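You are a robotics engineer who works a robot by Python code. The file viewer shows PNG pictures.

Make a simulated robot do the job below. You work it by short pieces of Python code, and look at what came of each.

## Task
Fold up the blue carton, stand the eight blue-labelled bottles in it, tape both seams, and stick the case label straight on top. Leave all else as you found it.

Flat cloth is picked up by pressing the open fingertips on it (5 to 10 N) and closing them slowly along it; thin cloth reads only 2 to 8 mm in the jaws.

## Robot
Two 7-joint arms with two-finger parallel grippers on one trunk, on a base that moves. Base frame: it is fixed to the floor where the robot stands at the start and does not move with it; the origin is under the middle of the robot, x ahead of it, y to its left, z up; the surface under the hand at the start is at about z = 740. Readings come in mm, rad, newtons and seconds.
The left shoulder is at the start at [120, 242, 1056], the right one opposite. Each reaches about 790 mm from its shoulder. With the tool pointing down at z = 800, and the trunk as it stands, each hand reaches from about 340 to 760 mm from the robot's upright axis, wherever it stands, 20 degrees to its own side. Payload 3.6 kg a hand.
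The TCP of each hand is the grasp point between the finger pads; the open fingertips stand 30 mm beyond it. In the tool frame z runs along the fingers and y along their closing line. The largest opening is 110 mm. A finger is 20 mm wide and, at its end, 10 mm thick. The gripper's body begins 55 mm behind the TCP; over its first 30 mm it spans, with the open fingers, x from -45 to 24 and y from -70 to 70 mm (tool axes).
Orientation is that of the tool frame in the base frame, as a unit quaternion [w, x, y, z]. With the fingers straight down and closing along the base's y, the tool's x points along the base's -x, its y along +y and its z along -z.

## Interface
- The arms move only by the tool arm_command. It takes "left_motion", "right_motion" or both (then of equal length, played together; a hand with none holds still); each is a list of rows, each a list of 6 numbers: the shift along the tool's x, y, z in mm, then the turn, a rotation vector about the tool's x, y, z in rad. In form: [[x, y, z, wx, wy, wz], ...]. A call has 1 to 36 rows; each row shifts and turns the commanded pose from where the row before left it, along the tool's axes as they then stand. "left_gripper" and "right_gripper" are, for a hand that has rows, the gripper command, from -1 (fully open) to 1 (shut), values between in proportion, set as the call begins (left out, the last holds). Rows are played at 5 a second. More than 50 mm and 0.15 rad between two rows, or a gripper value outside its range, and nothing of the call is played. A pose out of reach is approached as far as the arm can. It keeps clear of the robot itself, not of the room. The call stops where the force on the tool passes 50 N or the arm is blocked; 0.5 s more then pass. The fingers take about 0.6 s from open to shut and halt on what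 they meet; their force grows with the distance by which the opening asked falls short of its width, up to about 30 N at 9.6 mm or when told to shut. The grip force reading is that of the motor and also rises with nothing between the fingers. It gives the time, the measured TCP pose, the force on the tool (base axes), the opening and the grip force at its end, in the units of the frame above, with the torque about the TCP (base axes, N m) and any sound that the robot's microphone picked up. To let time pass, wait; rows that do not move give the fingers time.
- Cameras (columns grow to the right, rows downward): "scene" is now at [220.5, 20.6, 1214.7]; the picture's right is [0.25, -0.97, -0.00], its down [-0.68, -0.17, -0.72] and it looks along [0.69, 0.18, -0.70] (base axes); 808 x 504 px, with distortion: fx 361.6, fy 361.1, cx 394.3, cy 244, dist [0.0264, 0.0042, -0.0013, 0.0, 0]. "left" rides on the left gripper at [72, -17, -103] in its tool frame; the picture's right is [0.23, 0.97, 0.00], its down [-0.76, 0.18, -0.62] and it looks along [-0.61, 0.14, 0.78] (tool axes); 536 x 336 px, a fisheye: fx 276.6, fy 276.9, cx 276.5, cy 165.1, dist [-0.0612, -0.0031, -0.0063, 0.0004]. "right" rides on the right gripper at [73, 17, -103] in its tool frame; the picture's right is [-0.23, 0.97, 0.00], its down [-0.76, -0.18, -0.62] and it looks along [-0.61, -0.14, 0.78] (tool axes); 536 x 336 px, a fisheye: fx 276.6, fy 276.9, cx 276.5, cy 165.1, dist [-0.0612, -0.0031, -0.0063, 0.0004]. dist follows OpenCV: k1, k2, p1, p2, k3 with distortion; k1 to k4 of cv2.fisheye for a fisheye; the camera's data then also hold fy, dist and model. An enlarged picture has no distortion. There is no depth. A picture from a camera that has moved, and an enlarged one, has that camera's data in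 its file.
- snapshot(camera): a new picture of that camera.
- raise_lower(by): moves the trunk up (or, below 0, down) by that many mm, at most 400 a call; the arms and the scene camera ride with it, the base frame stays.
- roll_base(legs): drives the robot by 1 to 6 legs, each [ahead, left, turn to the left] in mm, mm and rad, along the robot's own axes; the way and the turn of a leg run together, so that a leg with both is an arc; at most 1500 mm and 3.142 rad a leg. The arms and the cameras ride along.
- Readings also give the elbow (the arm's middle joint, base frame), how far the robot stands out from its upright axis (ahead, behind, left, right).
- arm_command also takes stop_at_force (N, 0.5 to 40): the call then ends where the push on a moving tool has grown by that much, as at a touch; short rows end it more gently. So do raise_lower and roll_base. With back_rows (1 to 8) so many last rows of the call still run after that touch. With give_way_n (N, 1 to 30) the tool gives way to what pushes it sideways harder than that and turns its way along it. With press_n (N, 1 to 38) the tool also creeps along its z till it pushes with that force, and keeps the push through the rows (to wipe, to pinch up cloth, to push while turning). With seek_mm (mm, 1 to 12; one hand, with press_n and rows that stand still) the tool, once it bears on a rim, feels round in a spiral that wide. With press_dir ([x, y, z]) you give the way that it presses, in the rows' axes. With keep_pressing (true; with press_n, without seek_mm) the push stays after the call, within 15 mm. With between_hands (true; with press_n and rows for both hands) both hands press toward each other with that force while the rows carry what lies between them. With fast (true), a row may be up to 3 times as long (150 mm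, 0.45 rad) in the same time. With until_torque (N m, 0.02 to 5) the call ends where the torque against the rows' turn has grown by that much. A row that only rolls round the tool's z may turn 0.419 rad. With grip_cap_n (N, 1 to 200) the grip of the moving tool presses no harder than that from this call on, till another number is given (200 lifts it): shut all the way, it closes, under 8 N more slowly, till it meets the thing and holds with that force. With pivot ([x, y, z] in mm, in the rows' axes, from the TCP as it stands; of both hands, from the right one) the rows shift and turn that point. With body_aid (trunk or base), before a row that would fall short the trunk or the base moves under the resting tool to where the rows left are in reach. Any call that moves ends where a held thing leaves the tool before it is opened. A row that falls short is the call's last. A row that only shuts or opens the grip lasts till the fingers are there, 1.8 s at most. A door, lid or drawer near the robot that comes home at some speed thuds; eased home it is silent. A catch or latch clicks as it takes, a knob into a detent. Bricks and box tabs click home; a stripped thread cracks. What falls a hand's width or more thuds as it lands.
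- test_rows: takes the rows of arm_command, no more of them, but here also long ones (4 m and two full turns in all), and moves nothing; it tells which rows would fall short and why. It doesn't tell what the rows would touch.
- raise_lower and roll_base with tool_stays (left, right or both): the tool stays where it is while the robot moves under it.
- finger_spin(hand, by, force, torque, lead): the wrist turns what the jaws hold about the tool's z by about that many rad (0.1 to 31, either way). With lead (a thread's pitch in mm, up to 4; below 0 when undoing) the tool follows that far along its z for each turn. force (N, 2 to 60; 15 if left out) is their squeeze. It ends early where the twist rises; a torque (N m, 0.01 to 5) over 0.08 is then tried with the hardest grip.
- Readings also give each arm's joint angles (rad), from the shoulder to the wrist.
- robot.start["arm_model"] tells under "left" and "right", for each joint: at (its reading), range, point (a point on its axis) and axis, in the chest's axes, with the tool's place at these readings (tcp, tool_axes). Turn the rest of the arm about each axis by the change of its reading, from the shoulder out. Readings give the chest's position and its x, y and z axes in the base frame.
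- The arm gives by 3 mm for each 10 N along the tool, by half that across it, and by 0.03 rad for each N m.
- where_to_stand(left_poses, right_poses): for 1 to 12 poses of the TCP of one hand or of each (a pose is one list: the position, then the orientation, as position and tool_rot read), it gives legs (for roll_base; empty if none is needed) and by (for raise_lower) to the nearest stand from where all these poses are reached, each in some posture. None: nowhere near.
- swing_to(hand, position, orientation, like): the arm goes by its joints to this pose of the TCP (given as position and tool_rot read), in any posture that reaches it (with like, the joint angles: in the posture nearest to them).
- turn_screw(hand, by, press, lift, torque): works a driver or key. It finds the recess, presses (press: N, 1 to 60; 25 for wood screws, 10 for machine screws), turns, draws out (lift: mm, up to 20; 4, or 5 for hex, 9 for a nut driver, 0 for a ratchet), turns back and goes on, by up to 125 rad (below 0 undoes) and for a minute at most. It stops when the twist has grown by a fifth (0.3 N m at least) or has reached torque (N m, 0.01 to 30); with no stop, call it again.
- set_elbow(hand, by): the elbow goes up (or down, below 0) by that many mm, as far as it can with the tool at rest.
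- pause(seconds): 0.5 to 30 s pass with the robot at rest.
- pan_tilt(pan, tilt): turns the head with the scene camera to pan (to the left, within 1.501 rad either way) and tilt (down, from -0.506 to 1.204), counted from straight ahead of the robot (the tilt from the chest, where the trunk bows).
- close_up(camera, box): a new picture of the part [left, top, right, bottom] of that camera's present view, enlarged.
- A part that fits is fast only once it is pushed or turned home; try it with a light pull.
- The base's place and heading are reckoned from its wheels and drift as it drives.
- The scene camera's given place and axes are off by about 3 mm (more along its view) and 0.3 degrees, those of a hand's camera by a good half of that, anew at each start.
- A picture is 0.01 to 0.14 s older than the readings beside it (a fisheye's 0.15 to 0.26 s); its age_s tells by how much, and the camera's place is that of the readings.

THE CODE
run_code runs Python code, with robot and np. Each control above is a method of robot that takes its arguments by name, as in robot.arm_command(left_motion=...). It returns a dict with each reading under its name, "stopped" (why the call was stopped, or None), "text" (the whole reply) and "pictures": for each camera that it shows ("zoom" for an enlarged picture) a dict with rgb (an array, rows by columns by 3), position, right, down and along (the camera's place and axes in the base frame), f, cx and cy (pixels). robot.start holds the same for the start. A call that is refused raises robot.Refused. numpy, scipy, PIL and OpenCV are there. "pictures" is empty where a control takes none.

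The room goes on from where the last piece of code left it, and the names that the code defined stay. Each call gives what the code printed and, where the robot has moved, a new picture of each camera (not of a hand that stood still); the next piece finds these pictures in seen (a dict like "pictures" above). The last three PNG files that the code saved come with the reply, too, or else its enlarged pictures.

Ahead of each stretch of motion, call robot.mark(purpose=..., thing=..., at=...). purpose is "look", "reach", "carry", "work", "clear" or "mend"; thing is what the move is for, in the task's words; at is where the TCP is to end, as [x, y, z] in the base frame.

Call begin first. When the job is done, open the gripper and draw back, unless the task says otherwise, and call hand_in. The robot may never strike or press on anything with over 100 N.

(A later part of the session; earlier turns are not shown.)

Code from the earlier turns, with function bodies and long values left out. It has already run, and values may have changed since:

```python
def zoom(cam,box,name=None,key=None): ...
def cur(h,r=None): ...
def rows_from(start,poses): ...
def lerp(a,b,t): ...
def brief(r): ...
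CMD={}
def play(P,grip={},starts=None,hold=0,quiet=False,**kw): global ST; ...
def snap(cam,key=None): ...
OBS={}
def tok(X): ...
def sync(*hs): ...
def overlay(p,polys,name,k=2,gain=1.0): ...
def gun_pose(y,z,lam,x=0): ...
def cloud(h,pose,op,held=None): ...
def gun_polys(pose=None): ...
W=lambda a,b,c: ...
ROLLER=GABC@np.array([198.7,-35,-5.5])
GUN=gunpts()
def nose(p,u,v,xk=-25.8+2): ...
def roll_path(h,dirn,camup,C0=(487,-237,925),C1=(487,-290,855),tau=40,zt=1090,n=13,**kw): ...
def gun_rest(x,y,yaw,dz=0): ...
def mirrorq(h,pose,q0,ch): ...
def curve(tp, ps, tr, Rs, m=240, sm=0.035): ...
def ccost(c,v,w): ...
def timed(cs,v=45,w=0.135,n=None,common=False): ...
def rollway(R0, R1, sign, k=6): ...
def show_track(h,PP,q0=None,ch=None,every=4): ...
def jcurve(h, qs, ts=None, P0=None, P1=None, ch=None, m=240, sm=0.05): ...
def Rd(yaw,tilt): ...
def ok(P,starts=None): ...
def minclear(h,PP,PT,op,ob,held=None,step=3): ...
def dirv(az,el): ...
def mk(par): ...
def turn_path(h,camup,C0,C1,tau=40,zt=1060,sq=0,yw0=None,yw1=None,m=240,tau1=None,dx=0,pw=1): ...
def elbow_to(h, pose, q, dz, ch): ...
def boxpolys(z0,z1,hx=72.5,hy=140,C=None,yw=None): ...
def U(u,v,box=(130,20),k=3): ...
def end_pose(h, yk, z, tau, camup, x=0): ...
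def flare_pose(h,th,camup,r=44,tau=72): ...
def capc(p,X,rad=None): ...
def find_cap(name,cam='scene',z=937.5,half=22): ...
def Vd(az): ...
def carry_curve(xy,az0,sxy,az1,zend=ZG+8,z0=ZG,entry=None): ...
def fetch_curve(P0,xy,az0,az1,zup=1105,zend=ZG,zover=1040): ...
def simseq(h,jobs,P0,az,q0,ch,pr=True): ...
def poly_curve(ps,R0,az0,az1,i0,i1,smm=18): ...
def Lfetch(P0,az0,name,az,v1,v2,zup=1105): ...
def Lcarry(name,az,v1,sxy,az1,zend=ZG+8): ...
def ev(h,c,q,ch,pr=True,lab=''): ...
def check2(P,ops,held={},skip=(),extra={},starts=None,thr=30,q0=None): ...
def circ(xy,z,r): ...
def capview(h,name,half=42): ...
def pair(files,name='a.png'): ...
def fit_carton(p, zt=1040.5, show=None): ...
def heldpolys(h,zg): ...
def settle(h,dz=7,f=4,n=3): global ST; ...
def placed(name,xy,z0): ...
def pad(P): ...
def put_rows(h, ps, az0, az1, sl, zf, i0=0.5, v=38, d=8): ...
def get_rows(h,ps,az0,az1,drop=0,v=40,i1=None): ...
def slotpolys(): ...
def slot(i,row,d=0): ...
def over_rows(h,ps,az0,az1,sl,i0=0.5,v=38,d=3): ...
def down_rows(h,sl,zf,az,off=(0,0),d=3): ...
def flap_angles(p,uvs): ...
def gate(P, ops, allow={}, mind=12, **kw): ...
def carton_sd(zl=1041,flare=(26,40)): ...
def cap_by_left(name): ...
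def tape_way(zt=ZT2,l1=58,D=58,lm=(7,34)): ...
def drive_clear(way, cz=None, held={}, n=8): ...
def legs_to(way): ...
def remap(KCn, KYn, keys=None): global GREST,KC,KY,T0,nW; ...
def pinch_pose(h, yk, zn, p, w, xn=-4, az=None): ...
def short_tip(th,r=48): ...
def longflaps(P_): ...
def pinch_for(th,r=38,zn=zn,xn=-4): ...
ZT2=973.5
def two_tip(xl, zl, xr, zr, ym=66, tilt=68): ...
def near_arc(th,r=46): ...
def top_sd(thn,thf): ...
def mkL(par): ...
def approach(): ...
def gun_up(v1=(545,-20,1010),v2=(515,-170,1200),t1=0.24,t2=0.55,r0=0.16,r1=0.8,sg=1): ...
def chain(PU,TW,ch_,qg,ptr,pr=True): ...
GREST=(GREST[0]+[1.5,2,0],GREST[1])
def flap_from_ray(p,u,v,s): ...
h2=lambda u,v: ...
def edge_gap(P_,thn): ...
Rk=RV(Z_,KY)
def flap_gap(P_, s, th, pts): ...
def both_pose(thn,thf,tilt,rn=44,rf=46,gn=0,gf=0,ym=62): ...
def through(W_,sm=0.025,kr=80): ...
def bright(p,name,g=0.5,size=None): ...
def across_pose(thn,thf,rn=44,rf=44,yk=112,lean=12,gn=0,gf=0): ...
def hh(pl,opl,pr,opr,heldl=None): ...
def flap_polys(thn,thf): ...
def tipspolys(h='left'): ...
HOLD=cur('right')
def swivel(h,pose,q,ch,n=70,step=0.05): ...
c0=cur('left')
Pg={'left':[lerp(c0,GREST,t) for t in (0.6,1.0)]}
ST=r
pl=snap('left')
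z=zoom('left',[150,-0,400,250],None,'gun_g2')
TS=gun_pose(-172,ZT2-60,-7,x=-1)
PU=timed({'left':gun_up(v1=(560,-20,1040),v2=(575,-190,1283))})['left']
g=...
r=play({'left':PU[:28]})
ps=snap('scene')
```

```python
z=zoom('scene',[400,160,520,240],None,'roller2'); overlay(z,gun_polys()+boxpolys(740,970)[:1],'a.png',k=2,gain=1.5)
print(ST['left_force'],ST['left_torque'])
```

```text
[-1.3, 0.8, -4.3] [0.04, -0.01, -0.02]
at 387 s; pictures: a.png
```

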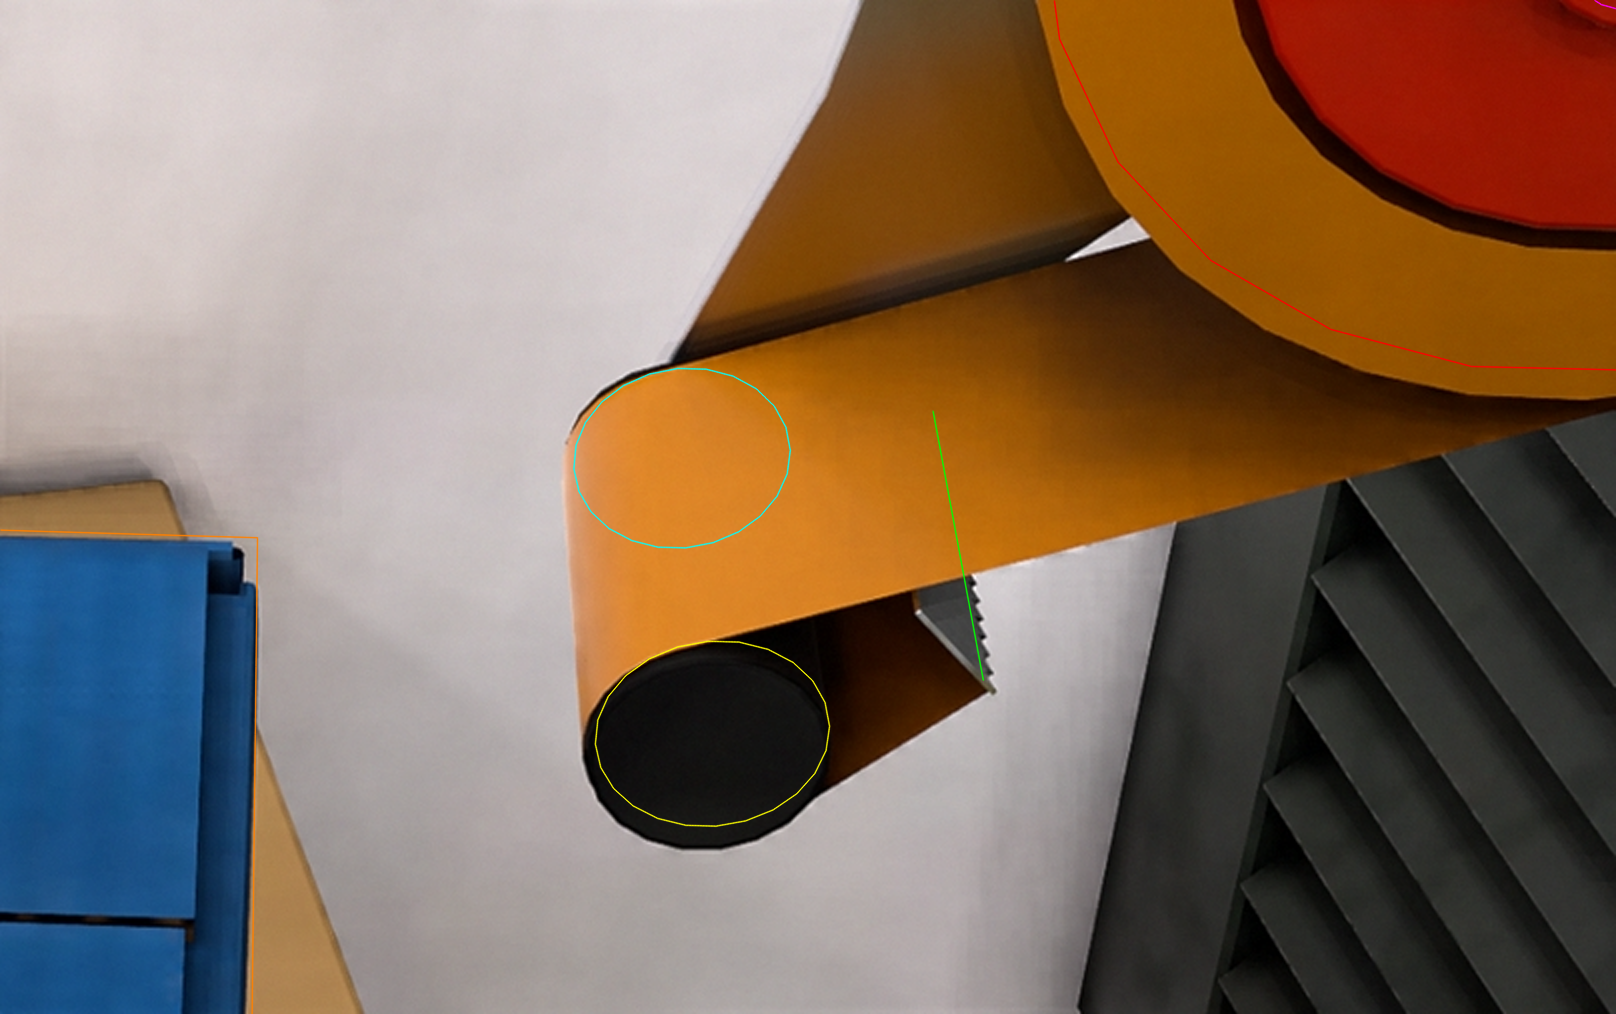

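```python
def rk(r=None):
    p,R=cur('left',r); return tok(p+R@ROLLER).round(1)
def roll_to(pts,step=12,w=0.07,extra=None,quiet=False,x=-1,**kw):
    # roller way points (y,z,lam) from the commanded pose; rows of at most step mm
    global GC
    out=[]; a=np.array(GC,float)
    for b in pts:
        b=np.array(b,float); n=int(np.ceil(max(np.hypot(*(b-a)[:2])/step,abs(np.radians(b[2]-a[2]))/w)-1e-6)); n=max(n,1)
        out+=[gun_pose(*(a+(b-a)*(i+1)/n),x=x) for i in range(n)]; a=b
    return out,a
sync('left'); c0=cur('left')
W1_=[gun_pose(-180,985,-7,x=-1),gun_pose(-175,950,-7,x=-1),gun_pose(-169,924,-7,x=-1),gun_pose(-162,914,-7,x=-1),gun_pose(-156,913,-7,x=-1)]
Pw={'left':W1_}
robot.mark(purpose='work',thing='tape the top seam of the blue carton',at=[float(v) for v in gun_pose(150,913,55)[0]])
if gate(Pw,{'left':22,'right':110},allow={'top':-1},skip=('carton','gun'),extra={'top':top_sd(90,90)},held={'left':GUN}):
    r=play(Pw); print(rk(),r['left_joint angles'])
```

```text
left 5 rows E0 mg0.27 dq0.08 [ 2.29  0.05 -1.85  1.64 -2.59  1.83 -2.02]
arm-arm 36 4 [(('left', 'held', 'top'), (4.6, 4))]
TEST: every row is in reach
left [464.2, -500.6, 1105.5] z [0.822, -0.001, -0.569] x [-0.56, 0.15, -0.81] F [0.5, 0.2, -4.4] T [0.04, 0.04, 0.0] op 21.9 gf 29.8 elb [307.1, -220.9, 1292.3]
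right [470.5, -265.6, 989.2] z [0.874, 0.33, -0.356] x [-0.33, -0.13, -0.93] F [-0.1, 1.2, 13.3] T [0.13, -0.31, 0.0] op 109.5 gf 0.1 elb [233.1, -608.6, 1029.3]
stopped: None ["left joints allow a turn about the tool's z of: [1.396, -5.236]", 'stops so far: 1, the hardest at 52 N']
[  -1.3 -153.9  912.7] [2.346, 0.04, -1.925, 1.66, -2.503, 1.749, -1.941]
at 388 s; pictures: scene, left
```

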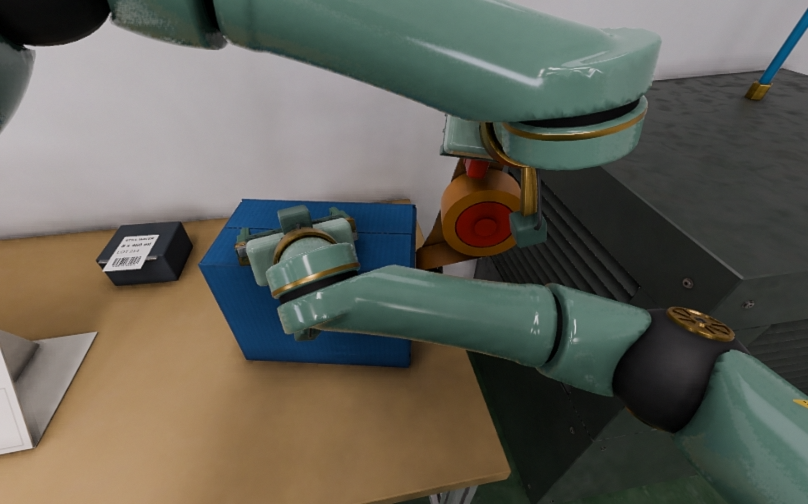

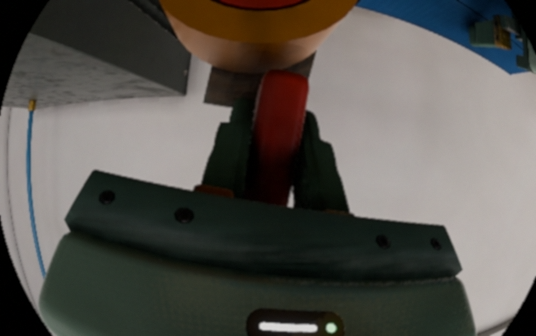

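```python
sync('left'); GC=(-153.9,912.7,-7)
out,GC=roll_to([(-145,912.7,-7)],step=4.5)
r=play({'left':out},hold=2); print(rk(), Rk.T@np.array(r['left_force']), r['left_torque'])
print([k for k in r if 'sound' in k or 'hear' in k or 'micro' in k], r['text'][-300:])
```

```text
left [465.2, -491.3, 1104.4] z [0.825, -0.022, -0.565] x [-0.56, 0.13, -0.82] F [-0.4, -4.1, -3.9] T [-0.77, 0.03, -0.09] op 21.9 gf 29.8 elb [311.6, -210.4, 1289.6]
right [470.7, -266.7, 988.9] z [0.875, 0.328, -0.356] x [-0.33, -0.13, -0.93] F [-0.1, -0.9, 12.7] T [0.15, -0.29, -0.01] op 109.5 gf 0.1 elb [233.1, -608.6, 1029.3]
stopped: None ["left joints allow a turn about the tool's z of: [1.396, -5.061]", 'heard: rip', 'stops so far: 1, the hardest at 52 N']
[   0.6 -150.3  910. ] [-0.04 -4.12 -3.9 ] [-0.77, 0.03, -0.09]
['heard'] ]
robot x, y, heading: [-95.5, -356.9, -0.238]
stands out: [610.0, 326.0, 306.0, 303.0]
chest position: [-26.8, -374.1, 1133.1]
chest axes: [[0.9523, -0.2308, -0.1998], [0.2357, 0.9718, 0.0009], [0.1939, -0.0479, 0.9798]]
head pan, tilt: [0.201, 0.721]
heard: rip
stops so far: 1, the hardest at 52 N
at 389 s; pictures: scene, left
```

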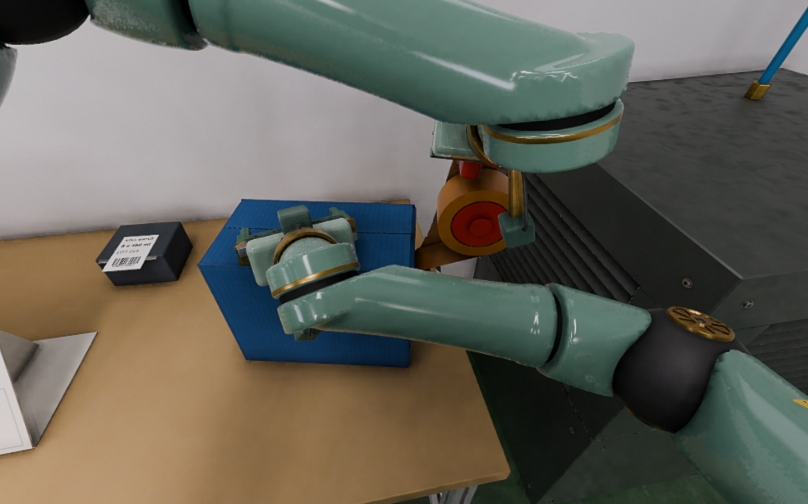

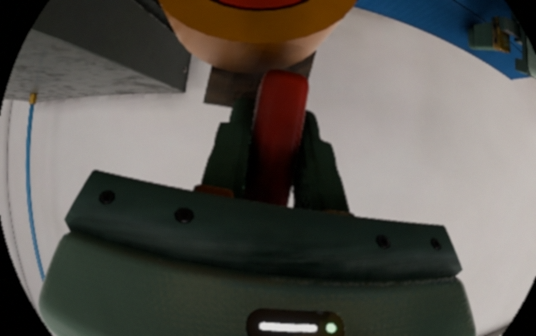

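```python
out,GC=roll_to([(-145,965,-7),(-146,988,-4)],step=11)
if ok({'left':out},{'left':CMD['left']}):
    r=play({'left':out},starts={'left':CMD['left']},hold=0); print(rk(), Rk.T@np.array(r['left_force']), r['left_torque'])
z=zoom('scene',[370,180,490,270],None,'t2a'); overlay(z,gun_polys()+boxpolys(740,970)[:1],'a.png',k=2,gain=1.5)
```

```text
TEST: every row is in reach
left [465.3, -480.8, 1182.2] z [0.823, -0.032, -0.568] x [-0.56, 0.1, -0.82] F [0.4, 0.2, -4.0] T [0.06, -0.01, 0.02] op 21.9 gf 30.3 elb [289.6, -188.2, 1325.5]
right [468.8, -266.3, 988.7] z [0.874, 0.33, -0.356] x [-0.33, -0.13, -0.93] F [-0.6, 0.7, 12.6] T [0.14, -0.32, 0.02] op 109.5 gf 0.1 elb [233.1, -608.6, 1029.3]
stopped: None ["left joints allow a turn about the tool's z of: [1.047, -5.236]", 'heard: rip', 'stops so far: 1, the hardest at 52 N']
[  -1.  -144.7  986.5] [ 0.38  0.23 -4.  ] [0.06, -0.01, 0.02]
at 391 s; pictures: scene, left, a.png
```

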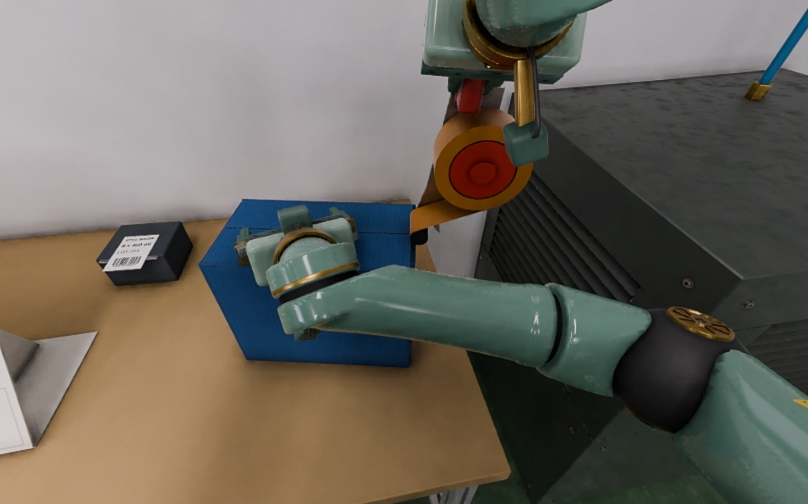

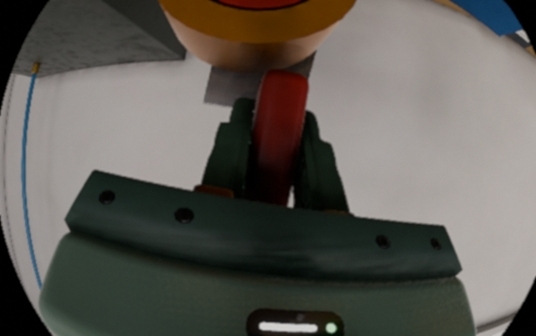

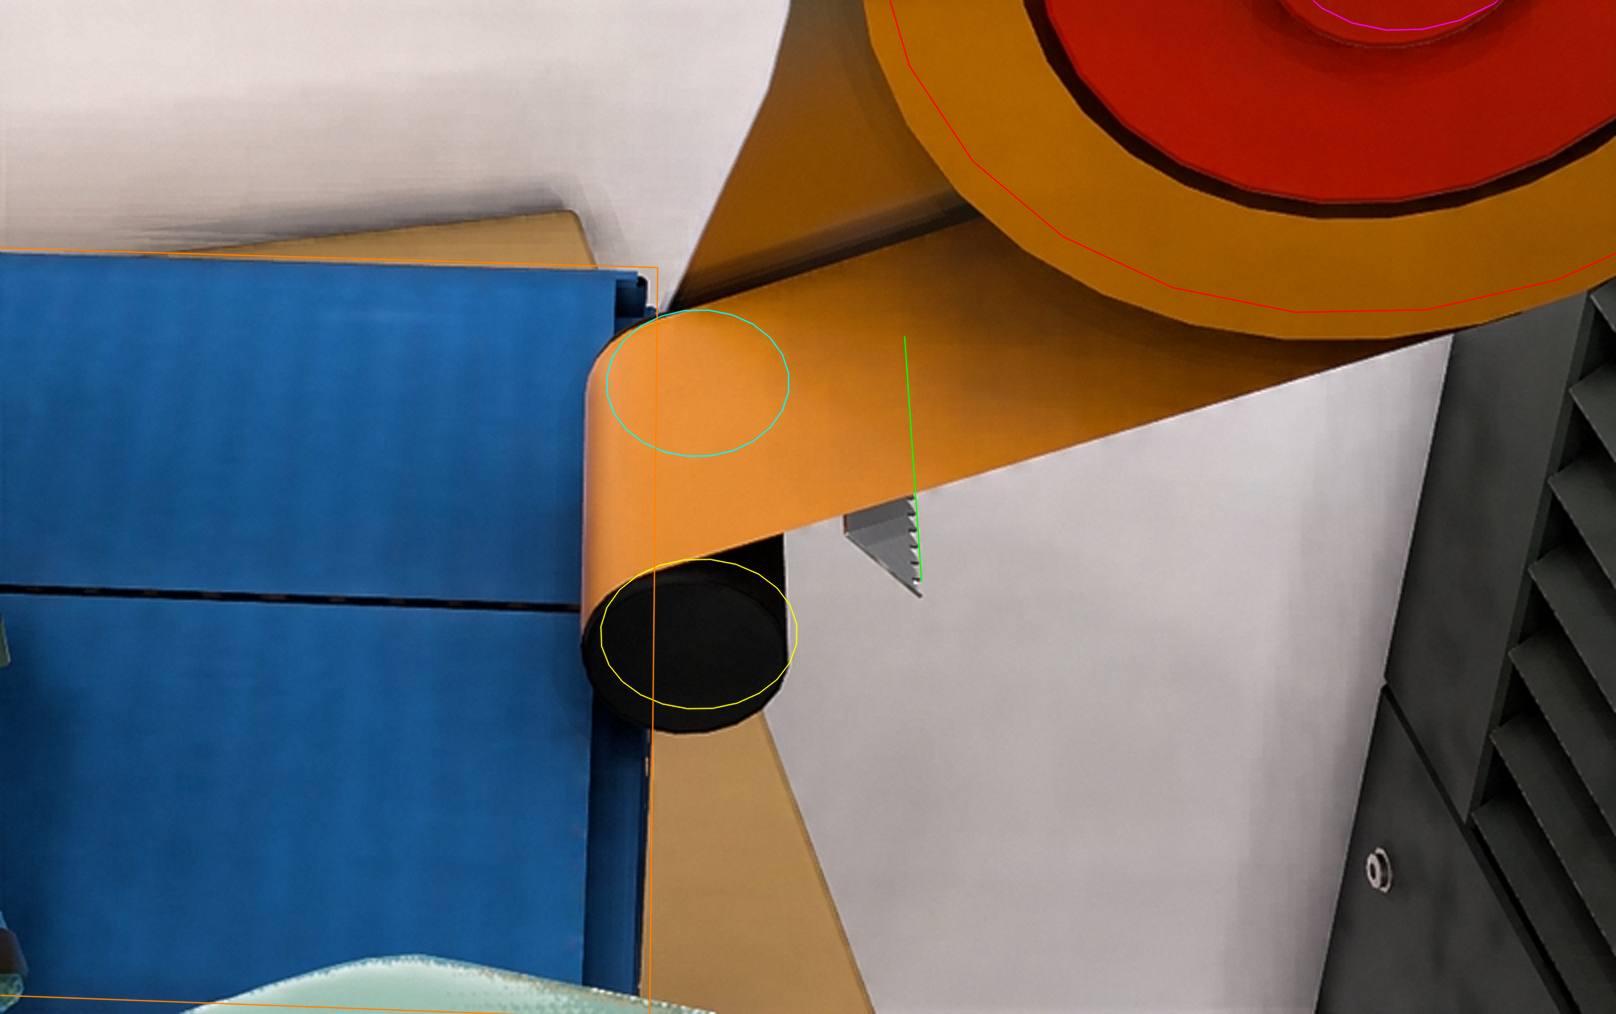

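```python
out,GC=roll_to([(-135,986,-3),(-129,982,-2),(-108,981.5,2)],step=9)
if ok({'left':out},{'left':CMD['left']}):
    r=play({'left':out},starts={'left':CMD['left']},hold=0); print(rk(), Rk.T@np.array(r['left_force']), r['left_torque'])
print(hh(cur('left'),22,cur('right'),110,GUN))
z=zoom('scene',[340,180,460,270],None,'t2b'); overlay(z,gun_polys()+boxpolys(740,970)[:1],'a.png',k=2,gain=1.5)
```

```text
TEST: every row is in reach
left [471.1, -421.5, 1181.8] z [0.819, -0.089, -0.567] x [-0.57, 0.01, -0.82] F [0.0, -0.1, 2.8] T [0.18, 0.03, -0.01] op 21.9 gf 30.1 elb [302.0, -116.9, 1318.1]
right [470.2, -266.8, 988.3] z [0.874, 0.33, -0.357] x [-0.33, -0.13, -0.93] F [0.3, 0.6, 12.7] T [0.09, -0.3, 0.0] op 109.5 gf 0.1 elb [233.5, -610.3, 1026.3]
stopped: None ["left joints allow a turn about the tool's z of: [1.396, -5.236]", 'heard: rip', 'stops so far: 1, the hardest at 52 N']
[  -0.1 -106.   982. ] [ 0.01 -0.1   2.8 ] [0.18, 0.03, -0.01]
[(30, 'gun', 'body'), (34, 'gun', 'fing'), (83, 'gun', 'wrist')]
at 393 s; pictures: scene, left, a.png
```

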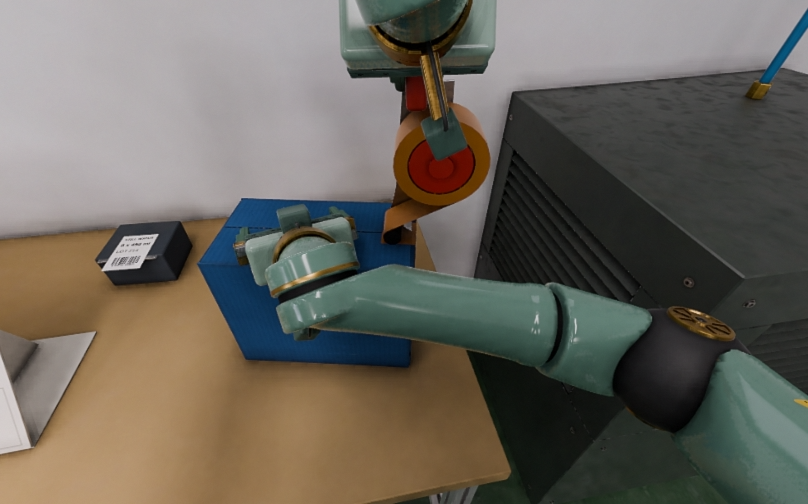

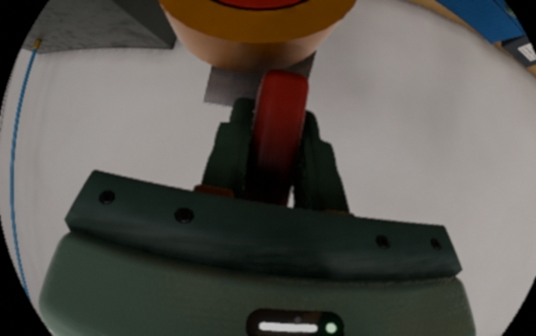

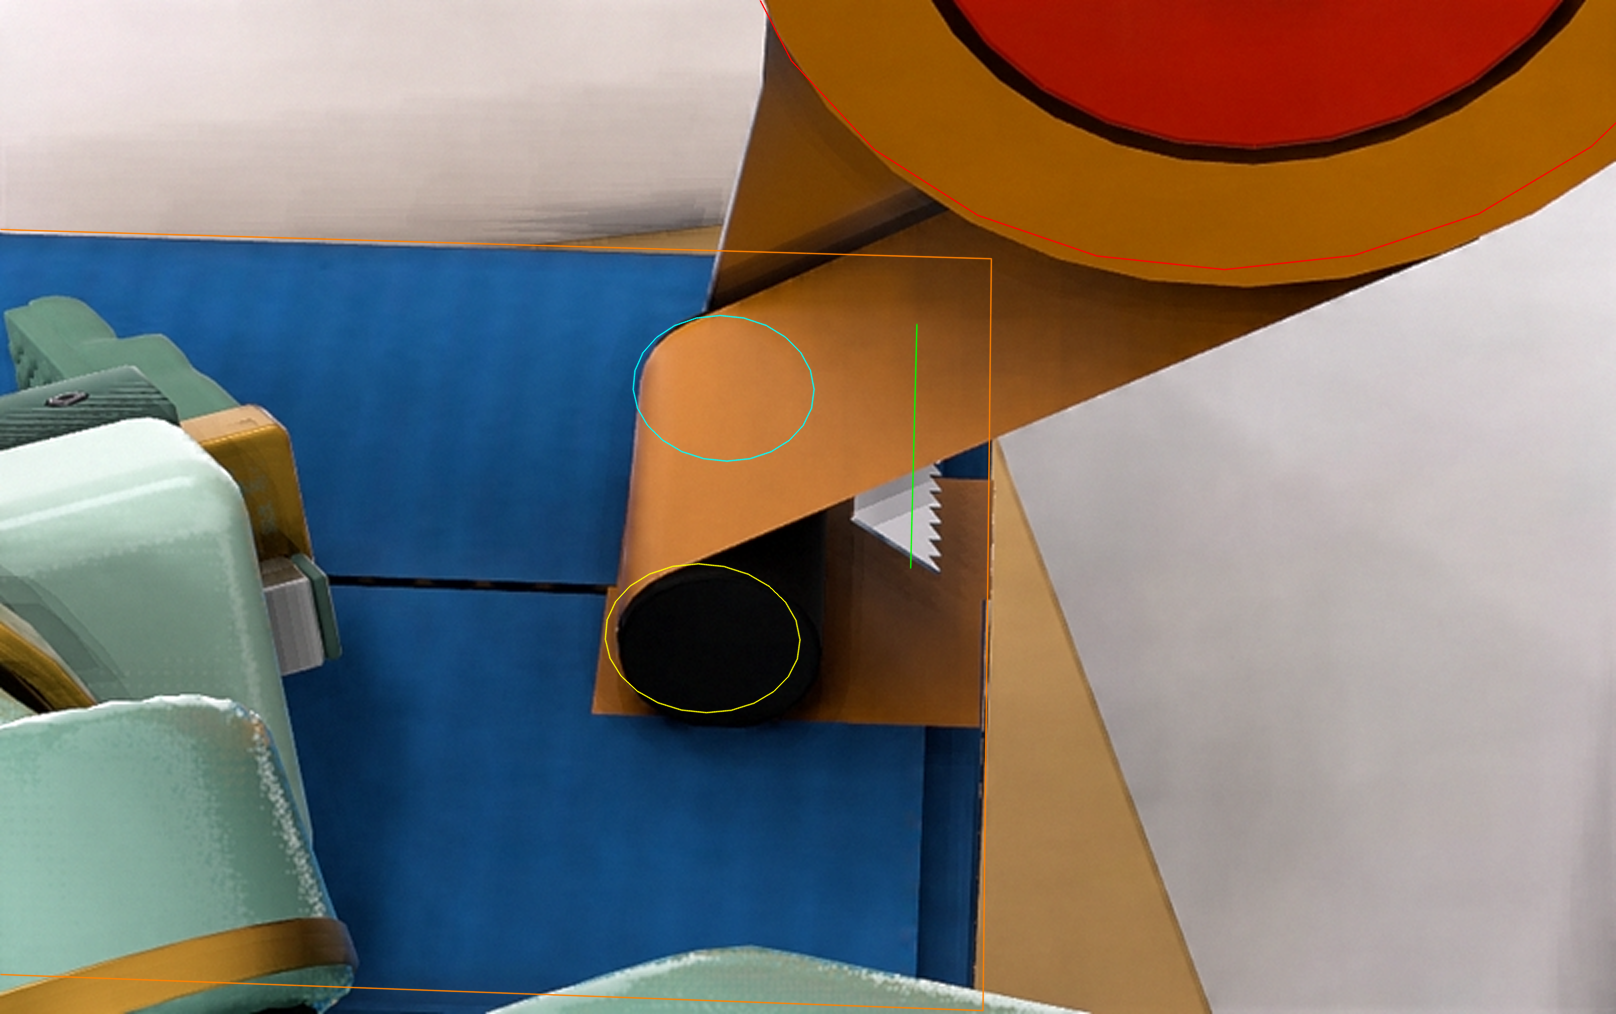

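```python
GC0=GC
out,GCn=roll_to([(-104,980.8,2.5),(-98,980.5,3.5),(-88,980.5,6),(-30,980.3,18),(25,979.5,30)],step=12)
N=len(out); cr=CMD['right']
RWAIT=(np.array([352,-325,1035.]),cr[1])
rc=curve([0,0.2,1],[cr[0],cr[0]+np.array([-8,-3,28]),RWAIT[0]],[0,1],[cr[1],cr[1]],sm=0.05)
pr_=timed({'right':rc},v=36)['right']; print(len(pr_),N)
Pm={'left':out,'right':pr_+[pr_[-1]]*(N-len(pr_))}; stt={'left':CMD['left'],'right':cr}
print([hh(a,22,b,110,GUN)[0][0] for a,b in zip(Pm['left'],Pm['right'])])
f=top_sd(90,90); print([round(float(f(cloud('right',p,110)).min())) for p in Pm['right']])
g=gate(Pm,{'left':22,'right':110},allow={'top':-9},skip=('carton','gun'),extra={'top':top_sd(90,90)},held={'left':GUN},starts=stt); print(g)
```

```text
6 13
[33, 35, 25, 25, 40, 50, 51, 54, 59, 66, 74, 83, 93]
[2, 20, 26, 33, 39, 43, 43, 43, 43, 43, 43, 43, 43]
left 13 rows E0 mg0.30 dq0.08 [ 2.34  1.31 -1.7   2.22 -2.3   1.24 -1.99]
right 13 rows E0 mg0.26 dq0.14 [ 1.34  0.01 -1.36  2.15  0.77 -1.96  1.79]
arm-arm 25 2 [(('left', 'held', 'top'), (-2.0, 12)), (('right', 'hand', 'top'), (2.0, 0))]
TEST: every row is in reach
True
at 393 s; pictures: scene
```

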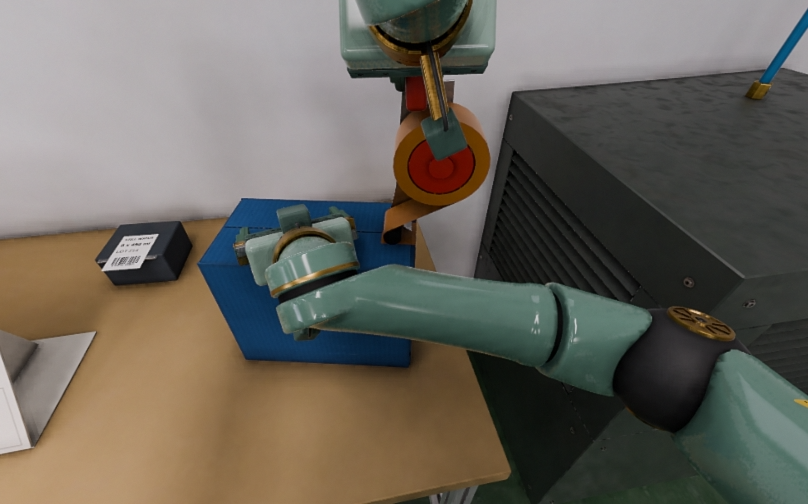

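```python
r=play(Pm,starts=stt); GC=GCn
print(rk(), Rk.T@np.array(r['left_force']), r['left_torque'], r['left_joint angles'])
z=zoom('scene',[200,160,440,300],None,'t2c'); overlay(z,gun_polys()+boxpolys(740,970)[:1],'a.png',k=2,gain=1.5)
```

```text
left [491.5, -193.4, 1169.0] z [0.794, -0.364, -0.486] x [-0.6, -0.38, -0.7] F [-1.3, -1.2, 5.0] T [-0.59, 0.17, -0.04] op 21.9 gf 30.1 elb [210.5, 122.1, 1181.7]
right [353.4, -325.2, 1031.7] z [0.868, 0.327, -0.373] x [-0.35, -0.13, -0.93] F [0.2, -0.4, 0.5] T [0.01, 0.0, 0.04] op 109.5 gf 0.0 elb [221.0, -656.6, 1003.4]
stopped: None ["left joints allow a turn about the tool's z of: [1.047, -5.061]", "right joints allow a turn about the tool's z of: [1.745, -5.934]", 'heard: rip, rip', 'stops so far: 1, the hardest at 52 N']
[  0.2  22.8 980.6] [-1.19 -1.31  5.  ] [-0.59, 0.17, -0.04] [2.321, 1.316, -1.684, 2.22, -2.299, 1.225, -1.976]
at 396 s; pictures: scene, right, left, a.png
```

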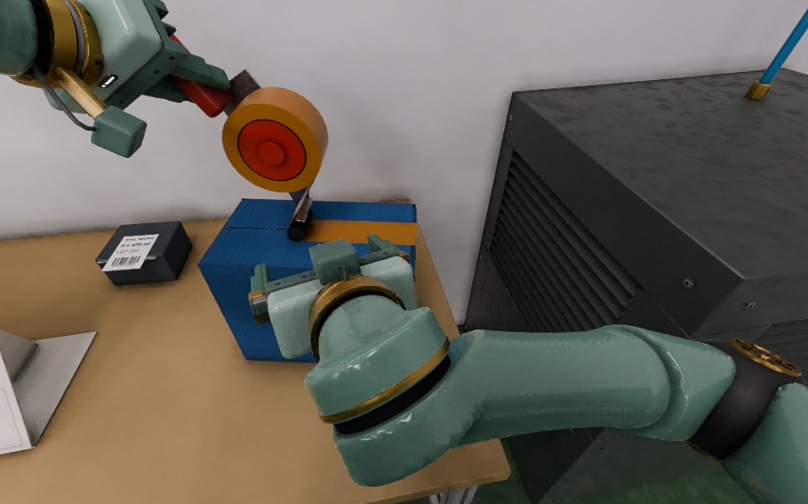

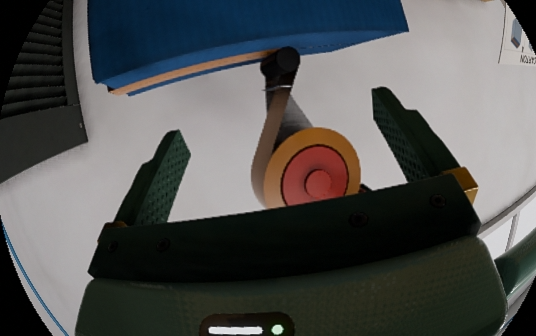

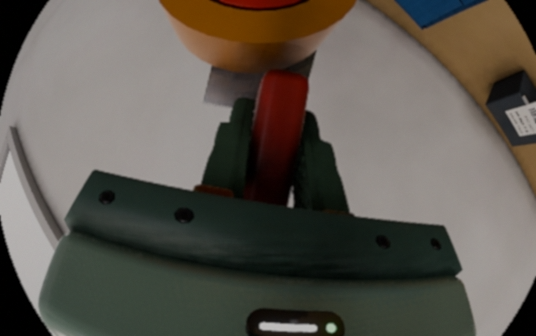

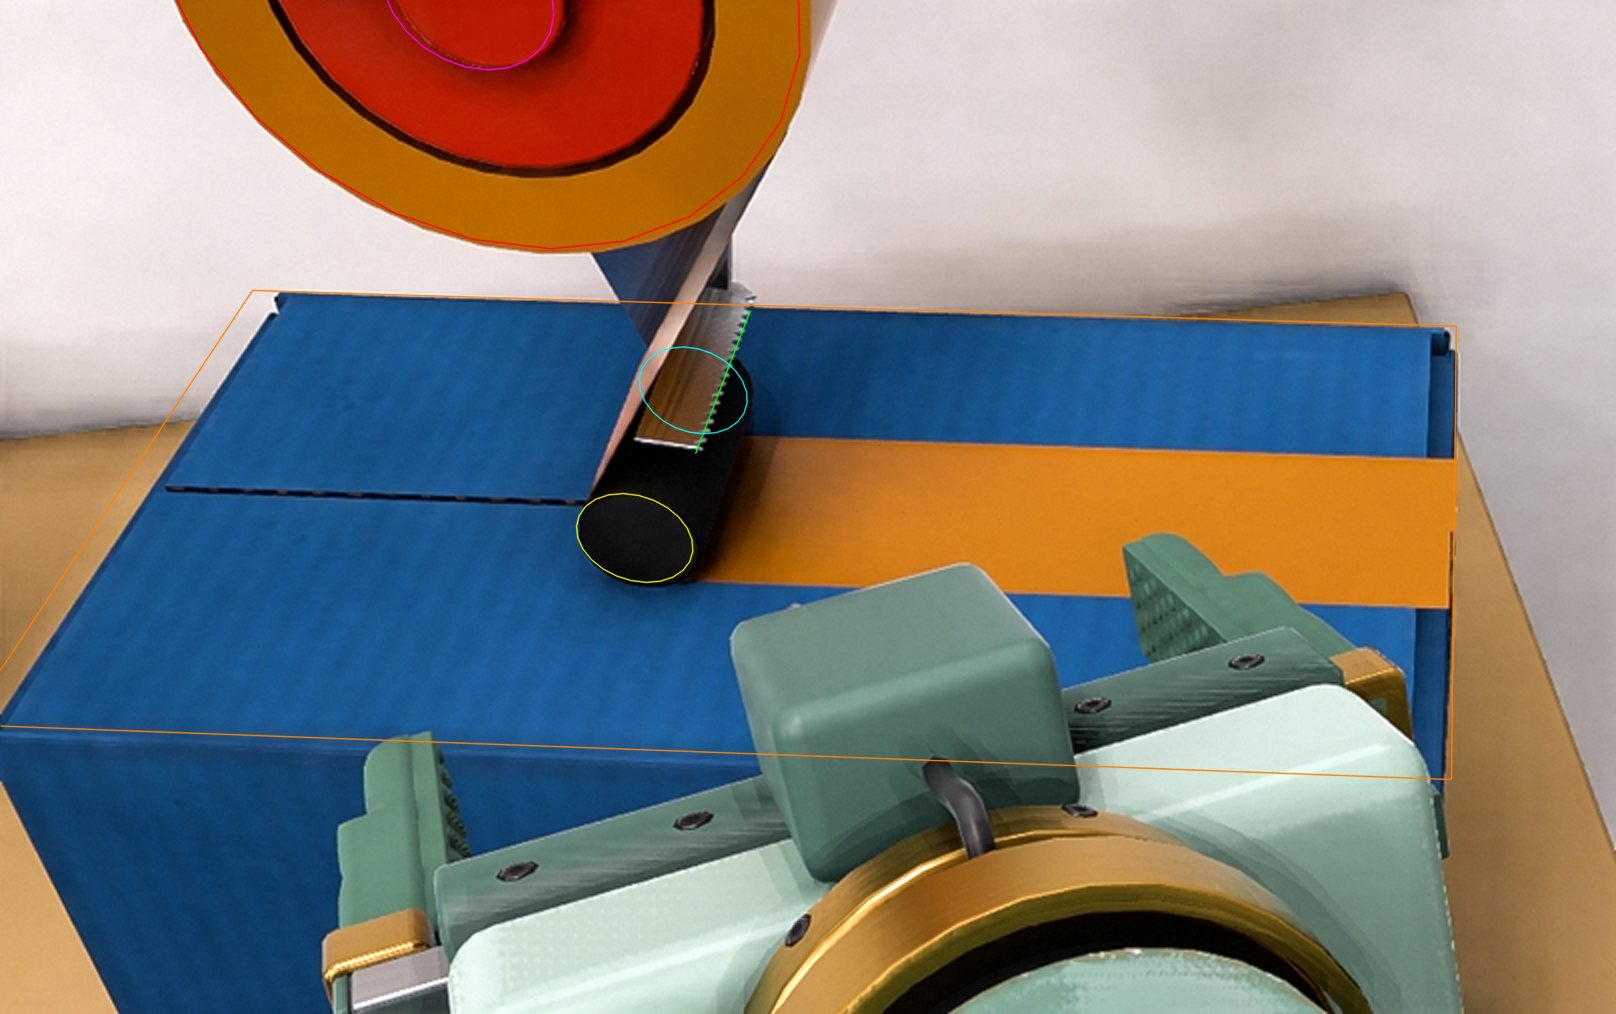

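```python
GCs=GC
o1,GC=roll_to([(80,978.3,43),(125,977.5,54)],step=12)
o2,GC=roll_to([(136,979.5,55),(151,981,55),(152,968,55),(146,958,55),(144,910,55)],step=11)
o3,GC=roll_to([(144,910,36)],step=11)
o4,GC=roll_to([(176,918,36),(200,1010,30)],step=30)
GC=GCs
allo=o1+o2+o3+o4; print(len(o1),len(o2),len(o3),len(o4))
Q,PT=show_track('left',allo,every=2)
g=gate({'left':allo},{'left':22,'right':110},allow={'top':-12},skip=('carton','gun'),extra={'top':top_sd(90,90)},held={'left':GUN},starts={'left':CMD['left']},thr=60); print(g)
print(robot.test_rows(left_motion=rows_from(CMD['left'],o1+o2+o3))['text'])
```

```text
9 13 5 6
left rows 33 E0 margin 0.18 maxstep 0.15
   0 [ 2.31  1.38 -1.68  2.22 -2.25  1.18 -2.01] [ 197.  132. 1171.]
   2 [ 2.28  1.51 -1.68  2.19 -2.12  1.04 -2.09] [ 165.  149. 1149.]
   4 [ 2.26  1.62 -1.7   2.13 -1.95  0.92 -2.2 ] [ 137.  159. 1131.]
   6 [ 2.25  1.72 -1.73  2.06 -1.74  0.81 -2.36] [ 113.  165. 1117.]
   8 [ 2.26  1.78 -1.78  1.96 -1.49  0.75 -2.57] [  95.  167. 1106.]
   10 [ 2.27  1.79 -1.79  1.92 -1.42  0.76 -2.65] [  92.  167. 1104.]
   12 [ 2.28  1.8  -1.79  1.88 -1.38  0.8  -2.73] [  91.  167. 1103.]
   14 [ 2.27  1.81 -1.82  1.88 -1.35  0.76 -2.75] [  88.  167. 1100.]
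   16 [ 2.26  1.82 -1.85  1.9  -1.35  0.72 -2.74] [  86.  167. 1099.]
   18 [ 2.26  1.83 -1.9   1.91 -1.32  0.66 -2.76] [  83.  168. 1096.]
   20 [ 2.26  1.84 -1.96  1.92 -1.29  0.61 -2.8 ] [  81.  167. 1093.]
   22 [ 2.18  1.82 -1.89  1.96 -1.4   0.59 -2.71] [  83.  168. 1101.]
   24 [ 2.13  1.78 -1.78  2.04 -1.7   0.68 -2.51] [  94.  167. 1111.]
   26 [ 2.12  1.72 -1.71  2.11 -1.94  0.81 -2.38] [ 110.  165. 1119.]
   28 [ 2.13  1.75 -1.68  2.03 -1.8   0.84 -2.57] [ 100.  167. 1116.]
   30 [ 2.18  1.69 -1.56  1.98 -1.84  1.06 -2.63] [ 116.  164. 1125.]
   32 [ 2.24  1.61 -1.46  1.91 -1.89  1.26 -2.72] [ 138.  159. 1139.]
left 33 rows E0 mg0.18 dq0.15 [ 2.24  1.61 -1.46  1.91 -1.89  1.26 -2.72]
arm-arm 104 0 [(('left', 'held', 'top'), (-17.4, 26)), (('left', 'hand', 'card'), (44.6, 21))]
TEST: every row is in reach
TOO NEAR left held top -17.4 26
False
every row is in reach
at 396 s; pictures: scene
```

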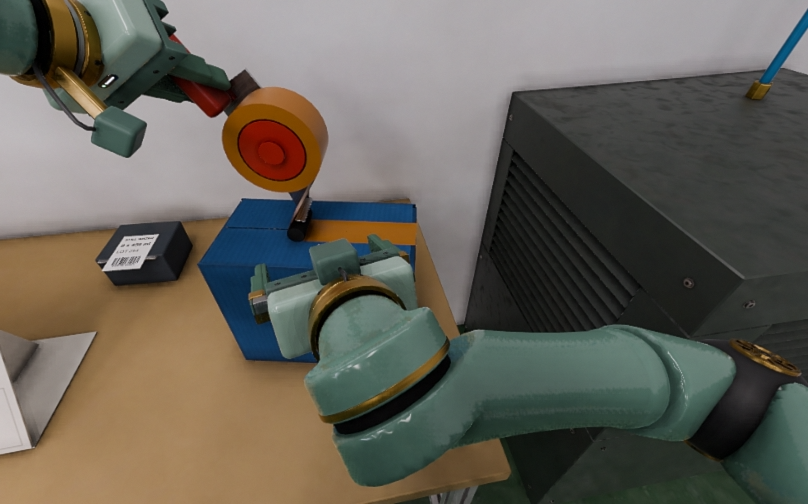

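```python
o1,GCn=roll_to([(80,978.3,43),(125,977.5,54)],step=12)
r=play({'left':o1},starts={'left':CMD['left']}); GC=GCn
print(rk(), Rk.T@np.array(r['left_force']), r['left_torque'], r['left_joint angles'])
z=zoom('scene',[170,170,330,300],None,'t2d'); overlay(z,gun_polys()+boxpolys(740,970)[:1],'a.png',k=2,gain=1.5)
z=zoom('right',[300,0,480,150],None,'t2e'); overlay(z,gun_polys()+boxpolys(740,970),'b.png',k=2,gain=1.5)
```

```text
left [504.9, -21.6, 1121.2] z [0.781, -0.536, -0.321] x [-0.62, -0.63, -0.47] F [0.6, 0.5, 3.3] T [-0.63, 0.04, 0.0] op 21.9 gf 29.5 elb [93.0, 165.8, 1105.4]
right [353.5, -324.7, 1031.5] z [0.868, 0.327, -0.373] x [-0.35, -0.13, -0.93] F [-0.1, -0.3, -0.8] T [0.01, 0.01, 0.0] op 109.5 gf 0.0 elb [222.7, -658.4, 1006.0]
stopped: None ["left joints allow a turn about the tool's z of: [0.349, -5.585]", 'heard: rip, rip', 'stops so far: 1, the hardest at 52 N']
[ -1.1 124.1 979.1] [0.55 0.55 3.3 ] [-0.63, 0.04, 0.0] [2.238, 1.791, -1.77, 1.965, -1.461, 0.724, -2.573]
at 398 s; pictures: scene, left, a.png, b.png
```

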